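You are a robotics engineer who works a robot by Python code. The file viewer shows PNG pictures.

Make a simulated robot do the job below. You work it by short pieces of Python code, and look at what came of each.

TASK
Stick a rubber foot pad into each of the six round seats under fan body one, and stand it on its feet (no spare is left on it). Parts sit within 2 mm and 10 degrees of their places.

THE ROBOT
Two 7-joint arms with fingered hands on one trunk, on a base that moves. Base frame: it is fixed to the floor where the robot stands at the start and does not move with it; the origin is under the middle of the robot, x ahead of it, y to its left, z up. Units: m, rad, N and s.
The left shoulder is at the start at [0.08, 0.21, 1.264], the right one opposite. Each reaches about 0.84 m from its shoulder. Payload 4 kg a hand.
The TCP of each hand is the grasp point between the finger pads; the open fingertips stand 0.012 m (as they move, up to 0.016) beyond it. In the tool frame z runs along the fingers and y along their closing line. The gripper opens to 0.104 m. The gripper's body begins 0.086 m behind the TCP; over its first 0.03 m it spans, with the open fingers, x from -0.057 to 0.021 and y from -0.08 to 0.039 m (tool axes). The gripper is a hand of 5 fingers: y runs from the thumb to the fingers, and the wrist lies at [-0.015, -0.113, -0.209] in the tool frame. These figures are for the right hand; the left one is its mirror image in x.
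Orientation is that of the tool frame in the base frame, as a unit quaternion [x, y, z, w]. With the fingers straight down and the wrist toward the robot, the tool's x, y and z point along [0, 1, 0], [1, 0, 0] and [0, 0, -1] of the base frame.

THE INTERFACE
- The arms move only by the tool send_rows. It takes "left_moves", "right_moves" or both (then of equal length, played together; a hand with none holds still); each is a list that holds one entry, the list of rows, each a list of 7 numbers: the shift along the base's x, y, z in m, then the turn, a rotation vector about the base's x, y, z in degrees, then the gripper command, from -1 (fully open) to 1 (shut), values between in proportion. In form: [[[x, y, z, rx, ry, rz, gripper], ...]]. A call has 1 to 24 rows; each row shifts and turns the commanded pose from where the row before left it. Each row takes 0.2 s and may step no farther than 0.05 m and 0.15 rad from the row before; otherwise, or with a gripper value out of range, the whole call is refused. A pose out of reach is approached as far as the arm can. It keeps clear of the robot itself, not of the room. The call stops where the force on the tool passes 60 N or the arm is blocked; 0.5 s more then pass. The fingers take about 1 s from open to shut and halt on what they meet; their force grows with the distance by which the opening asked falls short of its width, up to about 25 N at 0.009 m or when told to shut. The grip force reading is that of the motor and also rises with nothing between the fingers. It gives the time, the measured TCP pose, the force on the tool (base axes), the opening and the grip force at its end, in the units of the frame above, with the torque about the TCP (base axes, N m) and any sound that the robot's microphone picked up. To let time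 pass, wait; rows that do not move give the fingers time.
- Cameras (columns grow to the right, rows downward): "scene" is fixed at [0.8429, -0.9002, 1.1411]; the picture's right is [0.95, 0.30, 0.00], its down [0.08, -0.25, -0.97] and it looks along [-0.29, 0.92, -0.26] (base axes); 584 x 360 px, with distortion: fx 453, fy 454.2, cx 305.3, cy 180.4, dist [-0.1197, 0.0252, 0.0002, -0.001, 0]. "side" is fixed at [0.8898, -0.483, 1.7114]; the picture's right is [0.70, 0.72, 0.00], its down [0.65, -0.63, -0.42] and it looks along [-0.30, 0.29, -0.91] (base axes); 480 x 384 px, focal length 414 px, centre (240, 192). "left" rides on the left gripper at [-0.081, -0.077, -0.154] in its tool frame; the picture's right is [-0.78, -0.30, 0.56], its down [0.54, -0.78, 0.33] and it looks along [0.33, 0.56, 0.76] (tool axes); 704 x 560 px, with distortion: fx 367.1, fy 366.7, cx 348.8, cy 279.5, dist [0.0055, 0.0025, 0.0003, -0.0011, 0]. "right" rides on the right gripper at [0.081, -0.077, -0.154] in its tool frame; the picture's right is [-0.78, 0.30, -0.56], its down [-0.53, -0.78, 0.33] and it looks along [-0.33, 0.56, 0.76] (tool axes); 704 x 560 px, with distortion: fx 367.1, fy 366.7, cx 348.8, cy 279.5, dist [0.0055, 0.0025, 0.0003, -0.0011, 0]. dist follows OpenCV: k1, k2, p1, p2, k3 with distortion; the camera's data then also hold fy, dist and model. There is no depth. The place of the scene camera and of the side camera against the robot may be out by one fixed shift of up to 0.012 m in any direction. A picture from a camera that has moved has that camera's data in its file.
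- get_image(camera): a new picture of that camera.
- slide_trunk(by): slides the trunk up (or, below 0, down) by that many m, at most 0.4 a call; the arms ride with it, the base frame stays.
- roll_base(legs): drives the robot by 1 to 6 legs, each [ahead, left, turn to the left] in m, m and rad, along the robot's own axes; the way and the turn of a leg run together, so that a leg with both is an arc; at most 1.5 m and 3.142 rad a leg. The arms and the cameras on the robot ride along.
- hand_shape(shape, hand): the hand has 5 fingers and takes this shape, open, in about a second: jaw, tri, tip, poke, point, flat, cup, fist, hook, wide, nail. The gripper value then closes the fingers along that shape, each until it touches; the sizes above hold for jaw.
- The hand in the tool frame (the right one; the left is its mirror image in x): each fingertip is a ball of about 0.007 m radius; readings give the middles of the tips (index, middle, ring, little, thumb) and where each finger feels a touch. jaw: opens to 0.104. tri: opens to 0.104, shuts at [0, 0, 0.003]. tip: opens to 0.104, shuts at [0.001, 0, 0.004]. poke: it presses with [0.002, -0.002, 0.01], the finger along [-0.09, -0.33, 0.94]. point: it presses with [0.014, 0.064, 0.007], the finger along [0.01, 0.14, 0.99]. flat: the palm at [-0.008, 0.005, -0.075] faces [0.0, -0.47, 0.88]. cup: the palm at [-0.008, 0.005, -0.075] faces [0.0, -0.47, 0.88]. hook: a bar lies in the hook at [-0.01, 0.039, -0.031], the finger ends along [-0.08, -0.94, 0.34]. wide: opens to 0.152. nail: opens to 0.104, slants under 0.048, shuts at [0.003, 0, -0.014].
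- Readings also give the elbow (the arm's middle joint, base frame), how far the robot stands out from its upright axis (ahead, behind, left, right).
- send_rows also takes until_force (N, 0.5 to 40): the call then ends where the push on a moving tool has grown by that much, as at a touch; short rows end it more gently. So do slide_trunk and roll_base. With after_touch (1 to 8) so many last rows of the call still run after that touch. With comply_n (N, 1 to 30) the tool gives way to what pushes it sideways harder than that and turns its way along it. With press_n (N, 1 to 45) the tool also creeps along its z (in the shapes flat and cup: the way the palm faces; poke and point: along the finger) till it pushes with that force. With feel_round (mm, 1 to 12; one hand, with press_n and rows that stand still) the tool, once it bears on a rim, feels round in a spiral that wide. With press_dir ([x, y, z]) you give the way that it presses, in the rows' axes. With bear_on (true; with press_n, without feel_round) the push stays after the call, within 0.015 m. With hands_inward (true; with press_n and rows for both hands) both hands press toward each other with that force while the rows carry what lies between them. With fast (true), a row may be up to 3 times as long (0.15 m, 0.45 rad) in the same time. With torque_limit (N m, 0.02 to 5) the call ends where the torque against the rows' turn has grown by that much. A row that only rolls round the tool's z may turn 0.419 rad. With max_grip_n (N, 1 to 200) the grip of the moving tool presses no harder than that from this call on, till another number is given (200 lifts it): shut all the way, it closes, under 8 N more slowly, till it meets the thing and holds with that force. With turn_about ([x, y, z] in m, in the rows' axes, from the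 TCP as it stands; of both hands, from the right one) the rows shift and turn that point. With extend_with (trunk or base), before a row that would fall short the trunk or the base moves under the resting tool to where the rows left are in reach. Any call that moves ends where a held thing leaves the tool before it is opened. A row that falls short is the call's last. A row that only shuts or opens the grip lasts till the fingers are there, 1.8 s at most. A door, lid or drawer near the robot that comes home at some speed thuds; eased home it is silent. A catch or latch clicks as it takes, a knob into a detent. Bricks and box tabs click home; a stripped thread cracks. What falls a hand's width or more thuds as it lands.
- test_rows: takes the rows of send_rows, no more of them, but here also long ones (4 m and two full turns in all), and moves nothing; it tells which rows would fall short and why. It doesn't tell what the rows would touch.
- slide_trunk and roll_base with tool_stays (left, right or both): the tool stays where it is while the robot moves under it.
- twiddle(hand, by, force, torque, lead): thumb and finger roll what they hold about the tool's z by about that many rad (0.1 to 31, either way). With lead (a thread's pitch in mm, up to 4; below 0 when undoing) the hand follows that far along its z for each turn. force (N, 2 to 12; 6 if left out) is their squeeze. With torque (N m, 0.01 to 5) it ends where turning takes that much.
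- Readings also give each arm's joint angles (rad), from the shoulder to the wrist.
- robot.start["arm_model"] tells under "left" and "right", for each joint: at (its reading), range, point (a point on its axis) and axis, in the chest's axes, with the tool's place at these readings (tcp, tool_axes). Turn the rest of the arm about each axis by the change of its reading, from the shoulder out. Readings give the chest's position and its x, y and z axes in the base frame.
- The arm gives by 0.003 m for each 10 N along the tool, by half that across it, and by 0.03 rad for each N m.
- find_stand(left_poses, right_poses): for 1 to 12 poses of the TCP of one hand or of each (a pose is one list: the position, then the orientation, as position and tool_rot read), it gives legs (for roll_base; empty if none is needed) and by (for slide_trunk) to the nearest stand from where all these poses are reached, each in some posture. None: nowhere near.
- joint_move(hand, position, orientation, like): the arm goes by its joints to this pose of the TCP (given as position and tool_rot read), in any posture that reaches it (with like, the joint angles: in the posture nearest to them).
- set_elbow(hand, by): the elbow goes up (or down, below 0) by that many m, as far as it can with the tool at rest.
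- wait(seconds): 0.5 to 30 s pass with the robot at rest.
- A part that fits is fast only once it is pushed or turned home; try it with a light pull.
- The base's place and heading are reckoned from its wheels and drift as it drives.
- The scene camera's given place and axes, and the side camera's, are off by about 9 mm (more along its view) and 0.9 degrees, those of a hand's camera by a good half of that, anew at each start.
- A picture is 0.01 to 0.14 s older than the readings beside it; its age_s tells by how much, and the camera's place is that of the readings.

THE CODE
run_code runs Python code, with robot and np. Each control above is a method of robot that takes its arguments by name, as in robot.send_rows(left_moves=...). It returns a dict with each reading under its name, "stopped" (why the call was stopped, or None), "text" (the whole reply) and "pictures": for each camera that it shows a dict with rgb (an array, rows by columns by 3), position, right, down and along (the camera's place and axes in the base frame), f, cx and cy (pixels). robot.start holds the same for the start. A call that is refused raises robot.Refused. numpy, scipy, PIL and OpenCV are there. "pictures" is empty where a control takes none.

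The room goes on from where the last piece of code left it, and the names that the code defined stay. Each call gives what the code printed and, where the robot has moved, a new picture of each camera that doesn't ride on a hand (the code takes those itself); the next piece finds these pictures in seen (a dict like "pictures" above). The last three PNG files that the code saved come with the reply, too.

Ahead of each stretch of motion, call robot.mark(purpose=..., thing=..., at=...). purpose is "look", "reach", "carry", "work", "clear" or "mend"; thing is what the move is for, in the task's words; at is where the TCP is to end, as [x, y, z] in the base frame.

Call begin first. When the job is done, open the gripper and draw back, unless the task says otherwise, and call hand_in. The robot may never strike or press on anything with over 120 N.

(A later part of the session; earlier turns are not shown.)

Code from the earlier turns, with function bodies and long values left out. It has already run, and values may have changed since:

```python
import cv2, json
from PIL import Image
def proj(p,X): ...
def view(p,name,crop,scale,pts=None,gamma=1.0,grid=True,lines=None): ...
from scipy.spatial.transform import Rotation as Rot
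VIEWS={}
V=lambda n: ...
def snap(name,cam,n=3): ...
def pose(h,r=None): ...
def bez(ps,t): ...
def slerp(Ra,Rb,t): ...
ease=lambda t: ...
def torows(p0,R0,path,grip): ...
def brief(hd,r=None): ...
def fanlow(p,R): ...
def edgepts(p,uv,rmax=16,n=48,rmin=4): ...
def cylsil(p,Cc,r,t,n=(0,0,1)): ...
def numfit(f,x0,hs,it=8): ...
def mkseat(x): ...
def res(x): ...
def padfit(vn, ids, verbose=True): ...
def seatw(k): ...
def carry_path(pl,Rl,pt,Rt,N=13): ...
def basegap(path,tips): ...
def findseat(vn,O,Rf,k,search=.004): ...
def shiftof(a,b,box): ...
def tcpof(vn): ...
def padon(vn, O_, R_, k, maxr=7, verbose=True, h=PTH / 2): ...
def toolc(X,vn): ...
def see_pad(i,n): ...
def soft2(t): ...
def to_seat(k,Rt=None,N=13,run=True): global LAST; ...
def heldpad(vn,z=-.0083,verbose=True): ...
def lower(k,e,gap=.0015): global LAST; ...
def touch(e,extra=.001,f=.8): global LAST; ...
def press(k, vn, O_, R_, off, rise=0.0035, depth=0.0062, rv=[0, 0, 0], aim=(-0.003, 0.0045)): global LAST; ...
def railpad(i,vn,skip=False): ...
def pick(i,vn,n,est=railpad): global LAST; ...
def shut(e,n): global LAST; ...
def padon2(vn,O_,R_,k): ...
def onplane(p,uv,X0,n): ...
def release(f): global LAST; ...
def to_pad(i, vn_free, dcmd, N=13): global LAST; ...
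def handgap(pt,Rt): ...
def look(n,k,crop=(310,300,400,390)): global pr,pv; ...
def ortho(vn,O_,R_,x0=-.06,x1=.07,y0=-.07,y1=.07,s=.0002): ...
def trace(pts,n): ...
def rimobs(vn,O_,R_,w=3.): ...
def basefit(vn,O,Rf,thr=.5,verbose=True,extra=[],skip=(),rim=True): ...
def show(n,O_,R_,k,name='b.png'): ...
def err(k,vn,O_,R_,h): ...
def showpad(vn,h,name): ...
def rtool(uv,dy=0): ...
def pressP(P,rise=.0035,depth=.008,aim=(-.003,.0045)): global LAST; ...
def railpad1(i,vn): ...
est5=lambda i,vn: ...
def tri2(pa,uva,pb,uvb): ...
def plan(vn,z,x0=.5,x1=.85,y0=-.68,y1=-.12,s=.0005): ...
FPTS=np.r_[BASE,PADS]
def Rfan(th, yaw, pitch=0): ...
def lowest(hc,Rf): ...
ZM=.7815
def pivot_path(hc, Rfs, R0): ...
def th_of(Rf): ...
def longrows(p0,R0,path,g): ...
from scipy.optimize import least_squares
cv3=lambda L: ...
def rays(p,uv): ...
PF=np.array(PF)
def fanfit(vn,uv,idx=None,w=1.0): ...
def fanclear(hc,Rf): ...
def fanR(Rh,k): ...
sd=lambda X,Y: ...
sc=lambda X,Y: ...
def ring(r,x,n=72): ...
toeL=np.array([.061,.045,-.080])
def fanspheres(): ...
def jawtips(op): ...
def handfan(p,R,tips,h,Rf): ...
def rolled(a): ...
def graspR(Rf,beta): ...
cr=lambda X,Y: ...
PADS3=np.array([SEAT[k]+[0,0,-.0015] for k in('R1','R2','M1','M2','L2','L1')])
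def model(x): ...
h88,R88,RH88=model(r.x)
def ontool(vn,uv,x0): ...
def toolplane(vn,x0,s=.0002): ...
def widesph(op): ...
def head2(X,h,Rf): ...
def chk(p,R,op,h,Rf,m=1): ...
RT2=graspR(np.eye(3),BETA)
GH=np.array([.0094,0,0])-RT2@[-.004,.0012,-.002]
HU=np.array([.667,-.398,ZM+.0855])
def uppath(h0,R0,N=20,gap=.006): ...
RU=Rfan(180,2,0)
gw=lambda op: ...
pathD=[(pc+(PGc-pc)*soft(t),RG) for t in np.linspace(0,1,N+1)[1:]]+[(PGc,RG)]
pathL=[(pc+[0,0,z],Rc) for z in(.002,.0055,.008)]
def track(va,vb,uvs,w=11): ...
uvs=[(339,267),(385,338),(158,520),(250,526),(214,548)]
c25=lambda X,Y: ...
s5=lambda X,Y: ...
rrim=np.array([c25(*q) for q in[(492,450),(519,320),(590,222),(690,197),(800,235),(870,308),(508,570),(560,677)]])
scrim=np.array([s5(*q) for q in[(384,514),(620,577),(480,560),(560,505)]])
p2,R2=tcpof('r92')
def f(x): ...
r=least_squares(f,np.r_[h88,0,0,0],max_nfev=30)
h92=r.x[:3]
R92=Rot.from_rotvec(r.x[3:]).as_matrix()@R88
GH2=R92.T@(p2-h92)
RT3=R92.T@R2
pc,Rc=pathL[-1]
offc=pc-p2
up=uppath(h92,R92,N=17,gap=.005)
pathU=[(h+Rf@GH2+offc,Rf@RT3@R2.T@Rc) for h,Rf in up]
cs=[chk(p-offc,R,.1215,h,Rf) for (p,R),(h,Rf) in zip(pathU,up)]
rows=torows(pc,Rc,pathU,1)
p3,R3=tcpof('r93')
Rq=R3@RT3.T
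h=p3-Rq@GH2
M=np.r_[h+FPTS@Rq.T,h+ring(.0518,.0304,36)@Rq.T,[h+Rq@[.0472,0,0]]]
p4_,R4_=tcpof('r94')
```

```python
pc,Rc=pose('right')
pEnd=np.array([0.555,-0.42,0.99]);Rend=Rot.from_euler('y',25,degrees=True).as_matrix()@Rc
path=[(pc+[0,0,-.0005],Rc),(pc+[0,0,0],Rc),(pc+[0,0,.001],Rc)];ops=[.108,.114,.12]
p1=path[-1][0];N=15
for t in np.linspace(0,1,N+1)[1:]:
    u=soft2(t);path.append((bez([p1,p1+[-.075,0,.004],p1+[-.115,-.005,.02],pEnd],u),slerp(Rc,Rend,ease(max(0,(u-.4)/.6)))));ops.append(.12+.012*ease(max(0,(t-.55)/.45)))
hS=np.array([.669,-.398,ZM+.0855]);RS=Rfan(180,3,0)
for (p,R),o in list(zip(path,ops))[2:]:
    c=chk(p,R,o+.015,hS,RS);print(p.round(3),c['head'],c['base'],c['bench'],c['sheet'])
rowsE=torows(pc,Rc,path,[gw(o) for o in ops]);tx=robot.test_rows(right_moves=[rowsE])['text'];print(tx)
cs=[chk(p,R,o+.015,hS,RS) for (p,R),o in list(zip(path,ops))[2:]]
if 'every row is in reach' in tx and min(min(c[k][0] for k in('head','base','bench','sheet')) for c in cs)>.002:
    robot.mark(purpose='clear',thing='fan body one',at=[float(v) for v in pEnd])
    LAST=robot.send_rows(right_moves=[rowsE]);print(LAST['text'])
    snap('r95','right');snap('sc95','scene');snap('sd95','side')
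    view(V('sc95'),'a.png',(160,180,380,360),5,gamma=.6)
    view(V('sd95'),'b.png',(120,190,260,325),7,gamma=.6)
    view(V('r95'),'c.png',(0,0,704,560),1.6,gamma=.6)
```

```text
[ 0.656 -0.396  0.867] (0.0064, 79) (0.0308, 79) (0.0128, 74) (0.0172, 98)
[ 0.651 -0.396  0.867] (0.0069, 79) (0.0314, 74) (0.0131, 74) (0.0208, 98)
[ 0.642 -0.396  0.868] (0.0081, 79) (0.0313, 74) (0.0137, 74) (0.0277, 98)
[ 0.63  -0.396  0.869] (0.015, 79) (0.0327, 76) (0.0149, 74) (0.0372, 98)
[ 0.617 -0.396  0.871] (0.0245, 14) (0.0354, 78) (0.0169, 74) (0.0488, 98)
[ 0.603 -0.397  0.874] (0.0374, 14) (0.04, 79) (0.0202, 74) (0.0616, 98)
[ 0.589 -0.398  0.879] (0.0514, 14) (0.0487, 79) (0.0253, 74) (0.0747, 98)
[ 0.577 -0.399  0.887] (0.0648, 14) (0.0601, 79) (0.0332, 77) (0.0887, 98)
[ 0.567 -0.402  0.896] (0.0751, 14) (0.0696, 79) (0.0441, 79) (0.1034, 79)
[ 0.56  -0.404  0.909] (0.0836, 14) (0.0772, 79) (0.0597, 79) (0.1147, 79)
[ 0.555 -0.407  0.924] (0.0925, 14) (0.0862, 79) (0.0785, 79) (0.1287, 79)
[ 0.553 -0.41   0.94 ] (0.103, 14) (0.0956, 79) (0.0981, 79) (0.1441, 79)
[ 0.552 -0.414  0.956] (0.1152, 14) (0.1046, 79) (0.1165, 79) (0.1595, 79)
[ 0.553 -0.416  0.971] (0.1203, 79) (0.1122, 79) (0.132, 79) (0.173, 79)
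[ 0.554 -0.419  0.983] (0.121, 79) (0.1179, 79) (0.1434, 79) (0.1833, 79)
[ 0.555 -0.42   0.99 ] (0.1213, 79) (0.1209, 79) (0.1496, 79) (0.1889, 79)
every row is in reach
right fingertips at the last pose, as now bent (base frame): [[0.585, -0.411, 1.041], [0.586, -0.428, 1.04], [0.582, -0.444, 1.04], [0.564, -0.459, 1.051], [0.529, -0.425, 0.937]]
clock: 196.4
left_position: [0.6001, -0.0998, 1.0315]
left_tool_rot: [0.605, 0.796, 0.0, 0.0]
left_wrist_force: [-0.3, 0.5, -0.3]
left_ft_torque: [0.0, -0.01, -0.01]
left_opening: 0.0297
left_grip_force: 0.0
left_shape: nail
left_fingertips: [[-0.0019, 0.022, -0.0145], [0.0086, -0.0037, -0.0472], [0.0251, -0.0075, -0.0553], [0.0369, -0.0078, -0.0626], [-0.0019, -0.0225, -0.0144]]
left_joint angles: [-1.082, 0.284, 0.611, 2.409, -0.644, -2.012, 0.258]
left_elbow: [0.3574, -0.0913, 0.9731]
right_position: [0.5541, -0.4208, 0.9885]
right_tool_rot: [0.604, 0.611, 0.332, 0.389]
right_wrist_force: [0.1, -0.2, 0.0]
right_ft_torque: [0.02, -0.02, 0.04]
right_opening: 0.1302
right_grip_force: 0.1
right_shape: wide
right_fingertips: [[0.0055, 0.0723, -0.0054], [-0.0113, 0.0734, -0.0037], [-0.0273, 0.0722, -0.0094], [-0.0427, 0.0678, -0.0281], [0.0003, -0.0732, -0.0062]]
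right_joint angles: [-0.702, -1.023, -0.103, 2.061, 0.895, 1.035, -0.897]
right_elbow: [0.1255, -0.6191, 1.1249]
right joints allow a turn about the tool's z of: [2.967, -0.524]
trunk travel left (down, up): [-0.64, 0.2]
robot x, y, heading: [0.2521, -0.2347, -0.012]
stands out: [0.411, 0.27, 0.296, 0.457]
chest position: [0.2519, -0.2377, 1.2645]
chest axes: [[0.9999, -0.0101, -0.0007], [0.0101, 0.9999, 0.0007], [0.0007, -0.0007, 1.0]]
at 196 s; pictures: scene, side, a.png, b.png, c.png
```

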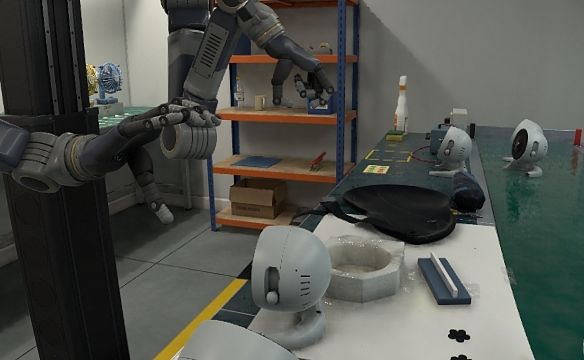

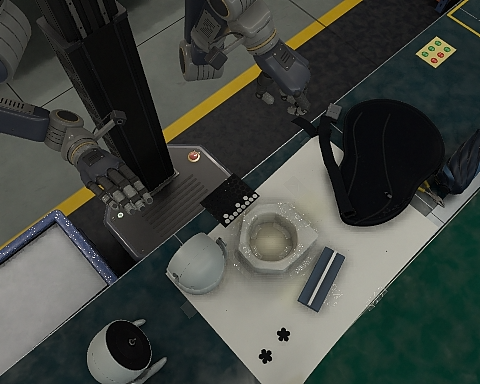

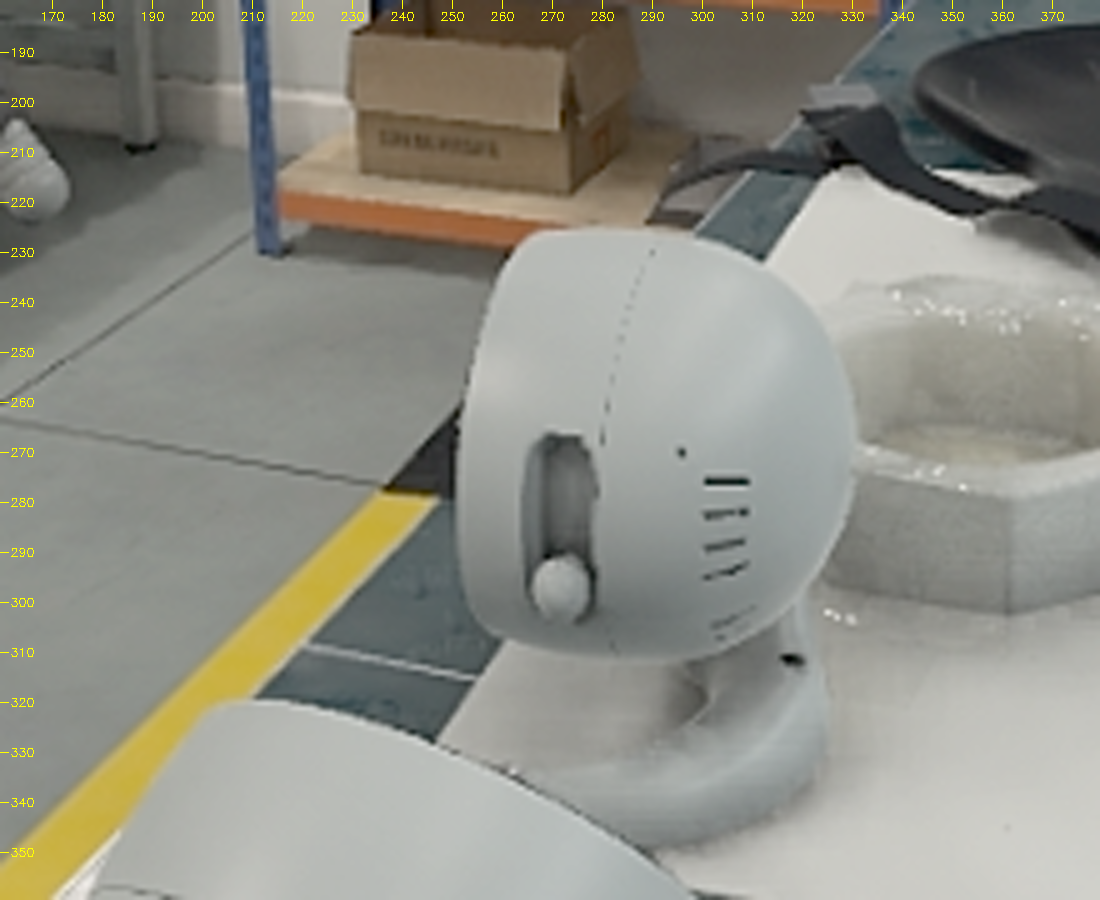

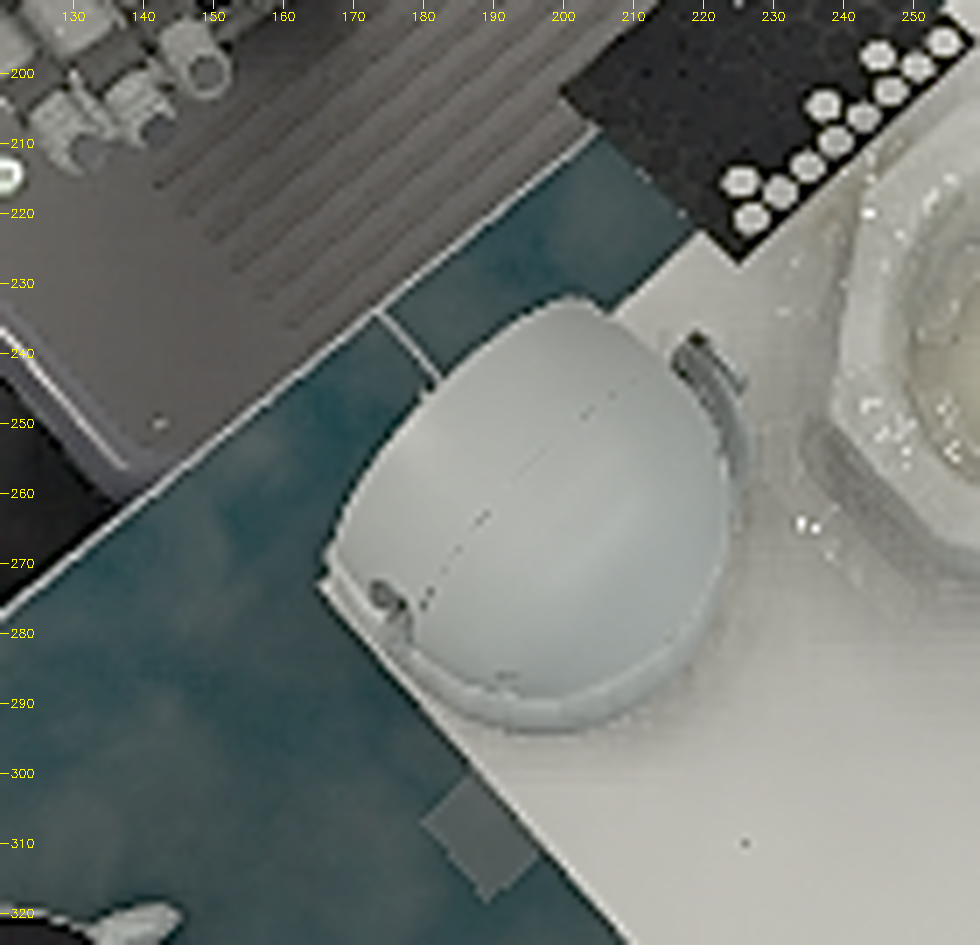

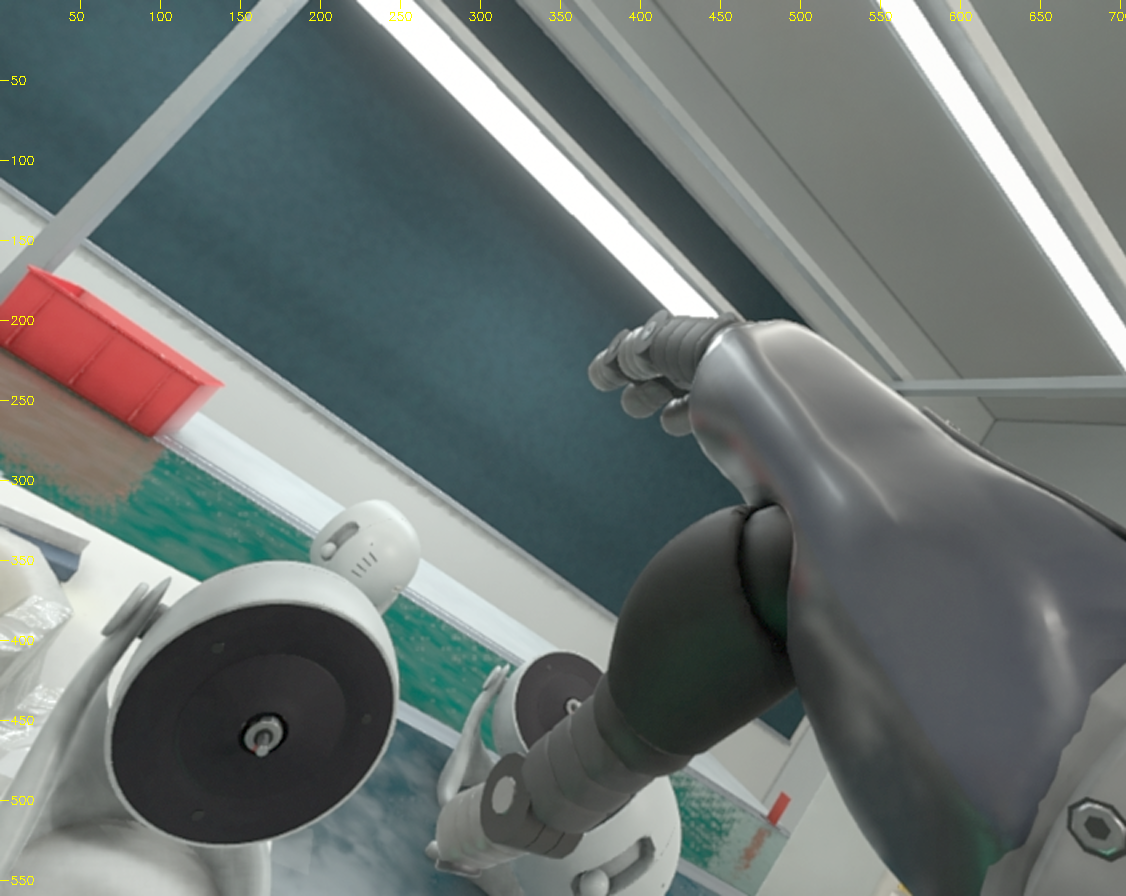

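```python
snap('r96','right');snap('sc96','scene');snap('sd96','side')
print('still',np.abs(V('sc96')['rgb'][220:350,240:340].astype(int)-V('sc95')['rgb'][220:350,240:340]).mean())
c16=lambda X,Y:((X+.5)/1.6-.5,(Y+.5)/1.6-.5);s5b=lambda X,Y:(160+(X+.5)/5-.5,180+(Y+.5)/5-.5);s7=lambda X,Y:(120+(X+.5)/7-.5,190+(Y+.5)/7-.5)
rr_=np.array([c16(*q) for q in[(106,745),(230,848),(398,700),(330,822),(150,825)]]);sr_=np.array([s5b(*q) for q in[(456,500),(478,330),(470,600)]]);dr_=np.array([s7(*q) for q in[(430,392),(500,328),(360,480)]])
def f(x):
    Rq=Rot.from_rotvec(x[3:]).as_matrix()@RS;h=x[:3];out=[]
    for vn,pts in(('r95',rr_),('sc95',sr_),('sd95',dr_)):
        uv=proj(V(vn),h+ring(.0518,.0304,720)@Rq.T);out+=[np.linalg.norm(uv-q,axis=1).min() for q in pts]
    out+=list(proj(V('r95'),h+Rq@[.0472,0,0])[0]-c16(262,749))
    out+=list(proj(V('r95'),h+Rq@PF[6])[0]-c16(199,815))+list(proj(V('r95'),h+Rq@PF[7])[0]-c16(217,648))
    return np.array(out)
r=least_squares(f,np.r_[hS,0,0,0]);print(r.x[:3].round(4),'tilt/yaw deg',np.degrees(r.x[3:]).round(1),r.fun.round(1))
Image.fromarray(np.hstack([view(V('side0'),None,(0,100,480,384),2,gamma=.7,grid=False),view(V('sd96'),None,(0,100,480,384),2,gamma=.7,grid=False)])).save('a.png')
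Image.fromarray(np.hstack([view(V('scene0'),None,(130,60,584,360),2,gamma=.8,grid=False),view(V('sc96'),None,(130,60,584,360),2,gamma=.8,grid=False)])).save('b.png')
```

```text
still 0.5034358974358975
[ 0.6703 -0.4014  0.8662] tilt/yaw deg [-2.2 -0.6 -2.7] [ 0.4  0.2  1.9  4.1  1.5  1.6  0.8  1.4  0.4  1.2  0.2 -2.4  0.6  3.2
  0.2  3.2 -0.2]
at 196 s; pictures: a.png, b.png
```

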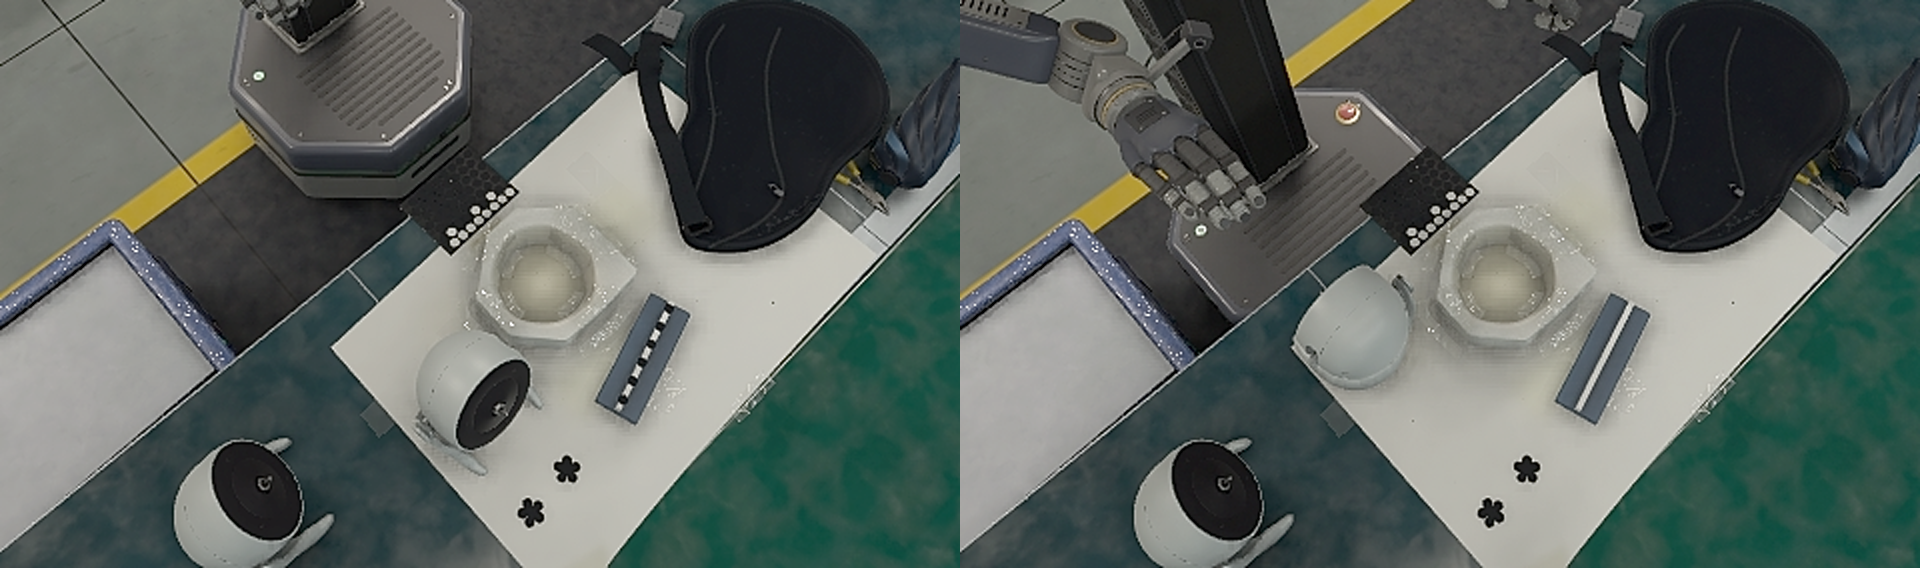

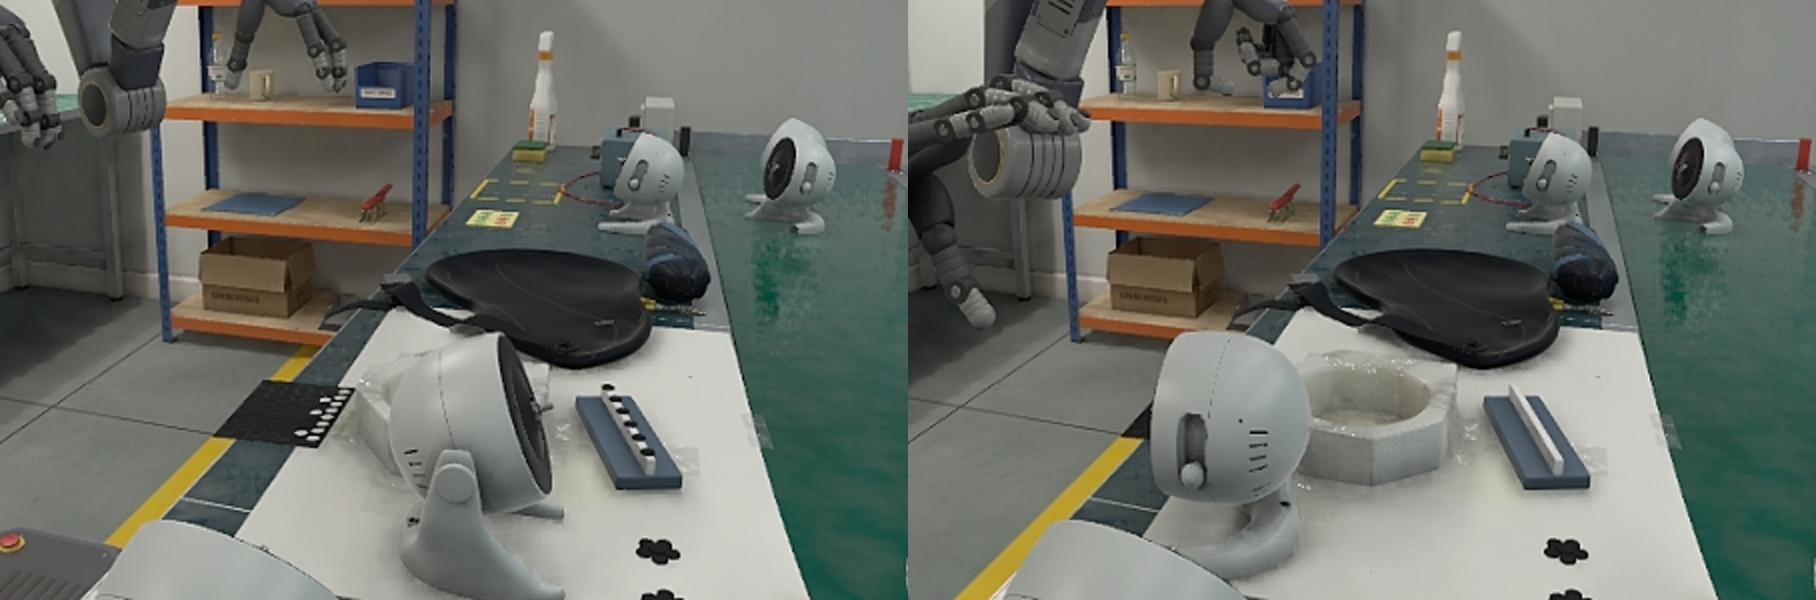

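Request:
hand_in()

```text
Handed in.
```

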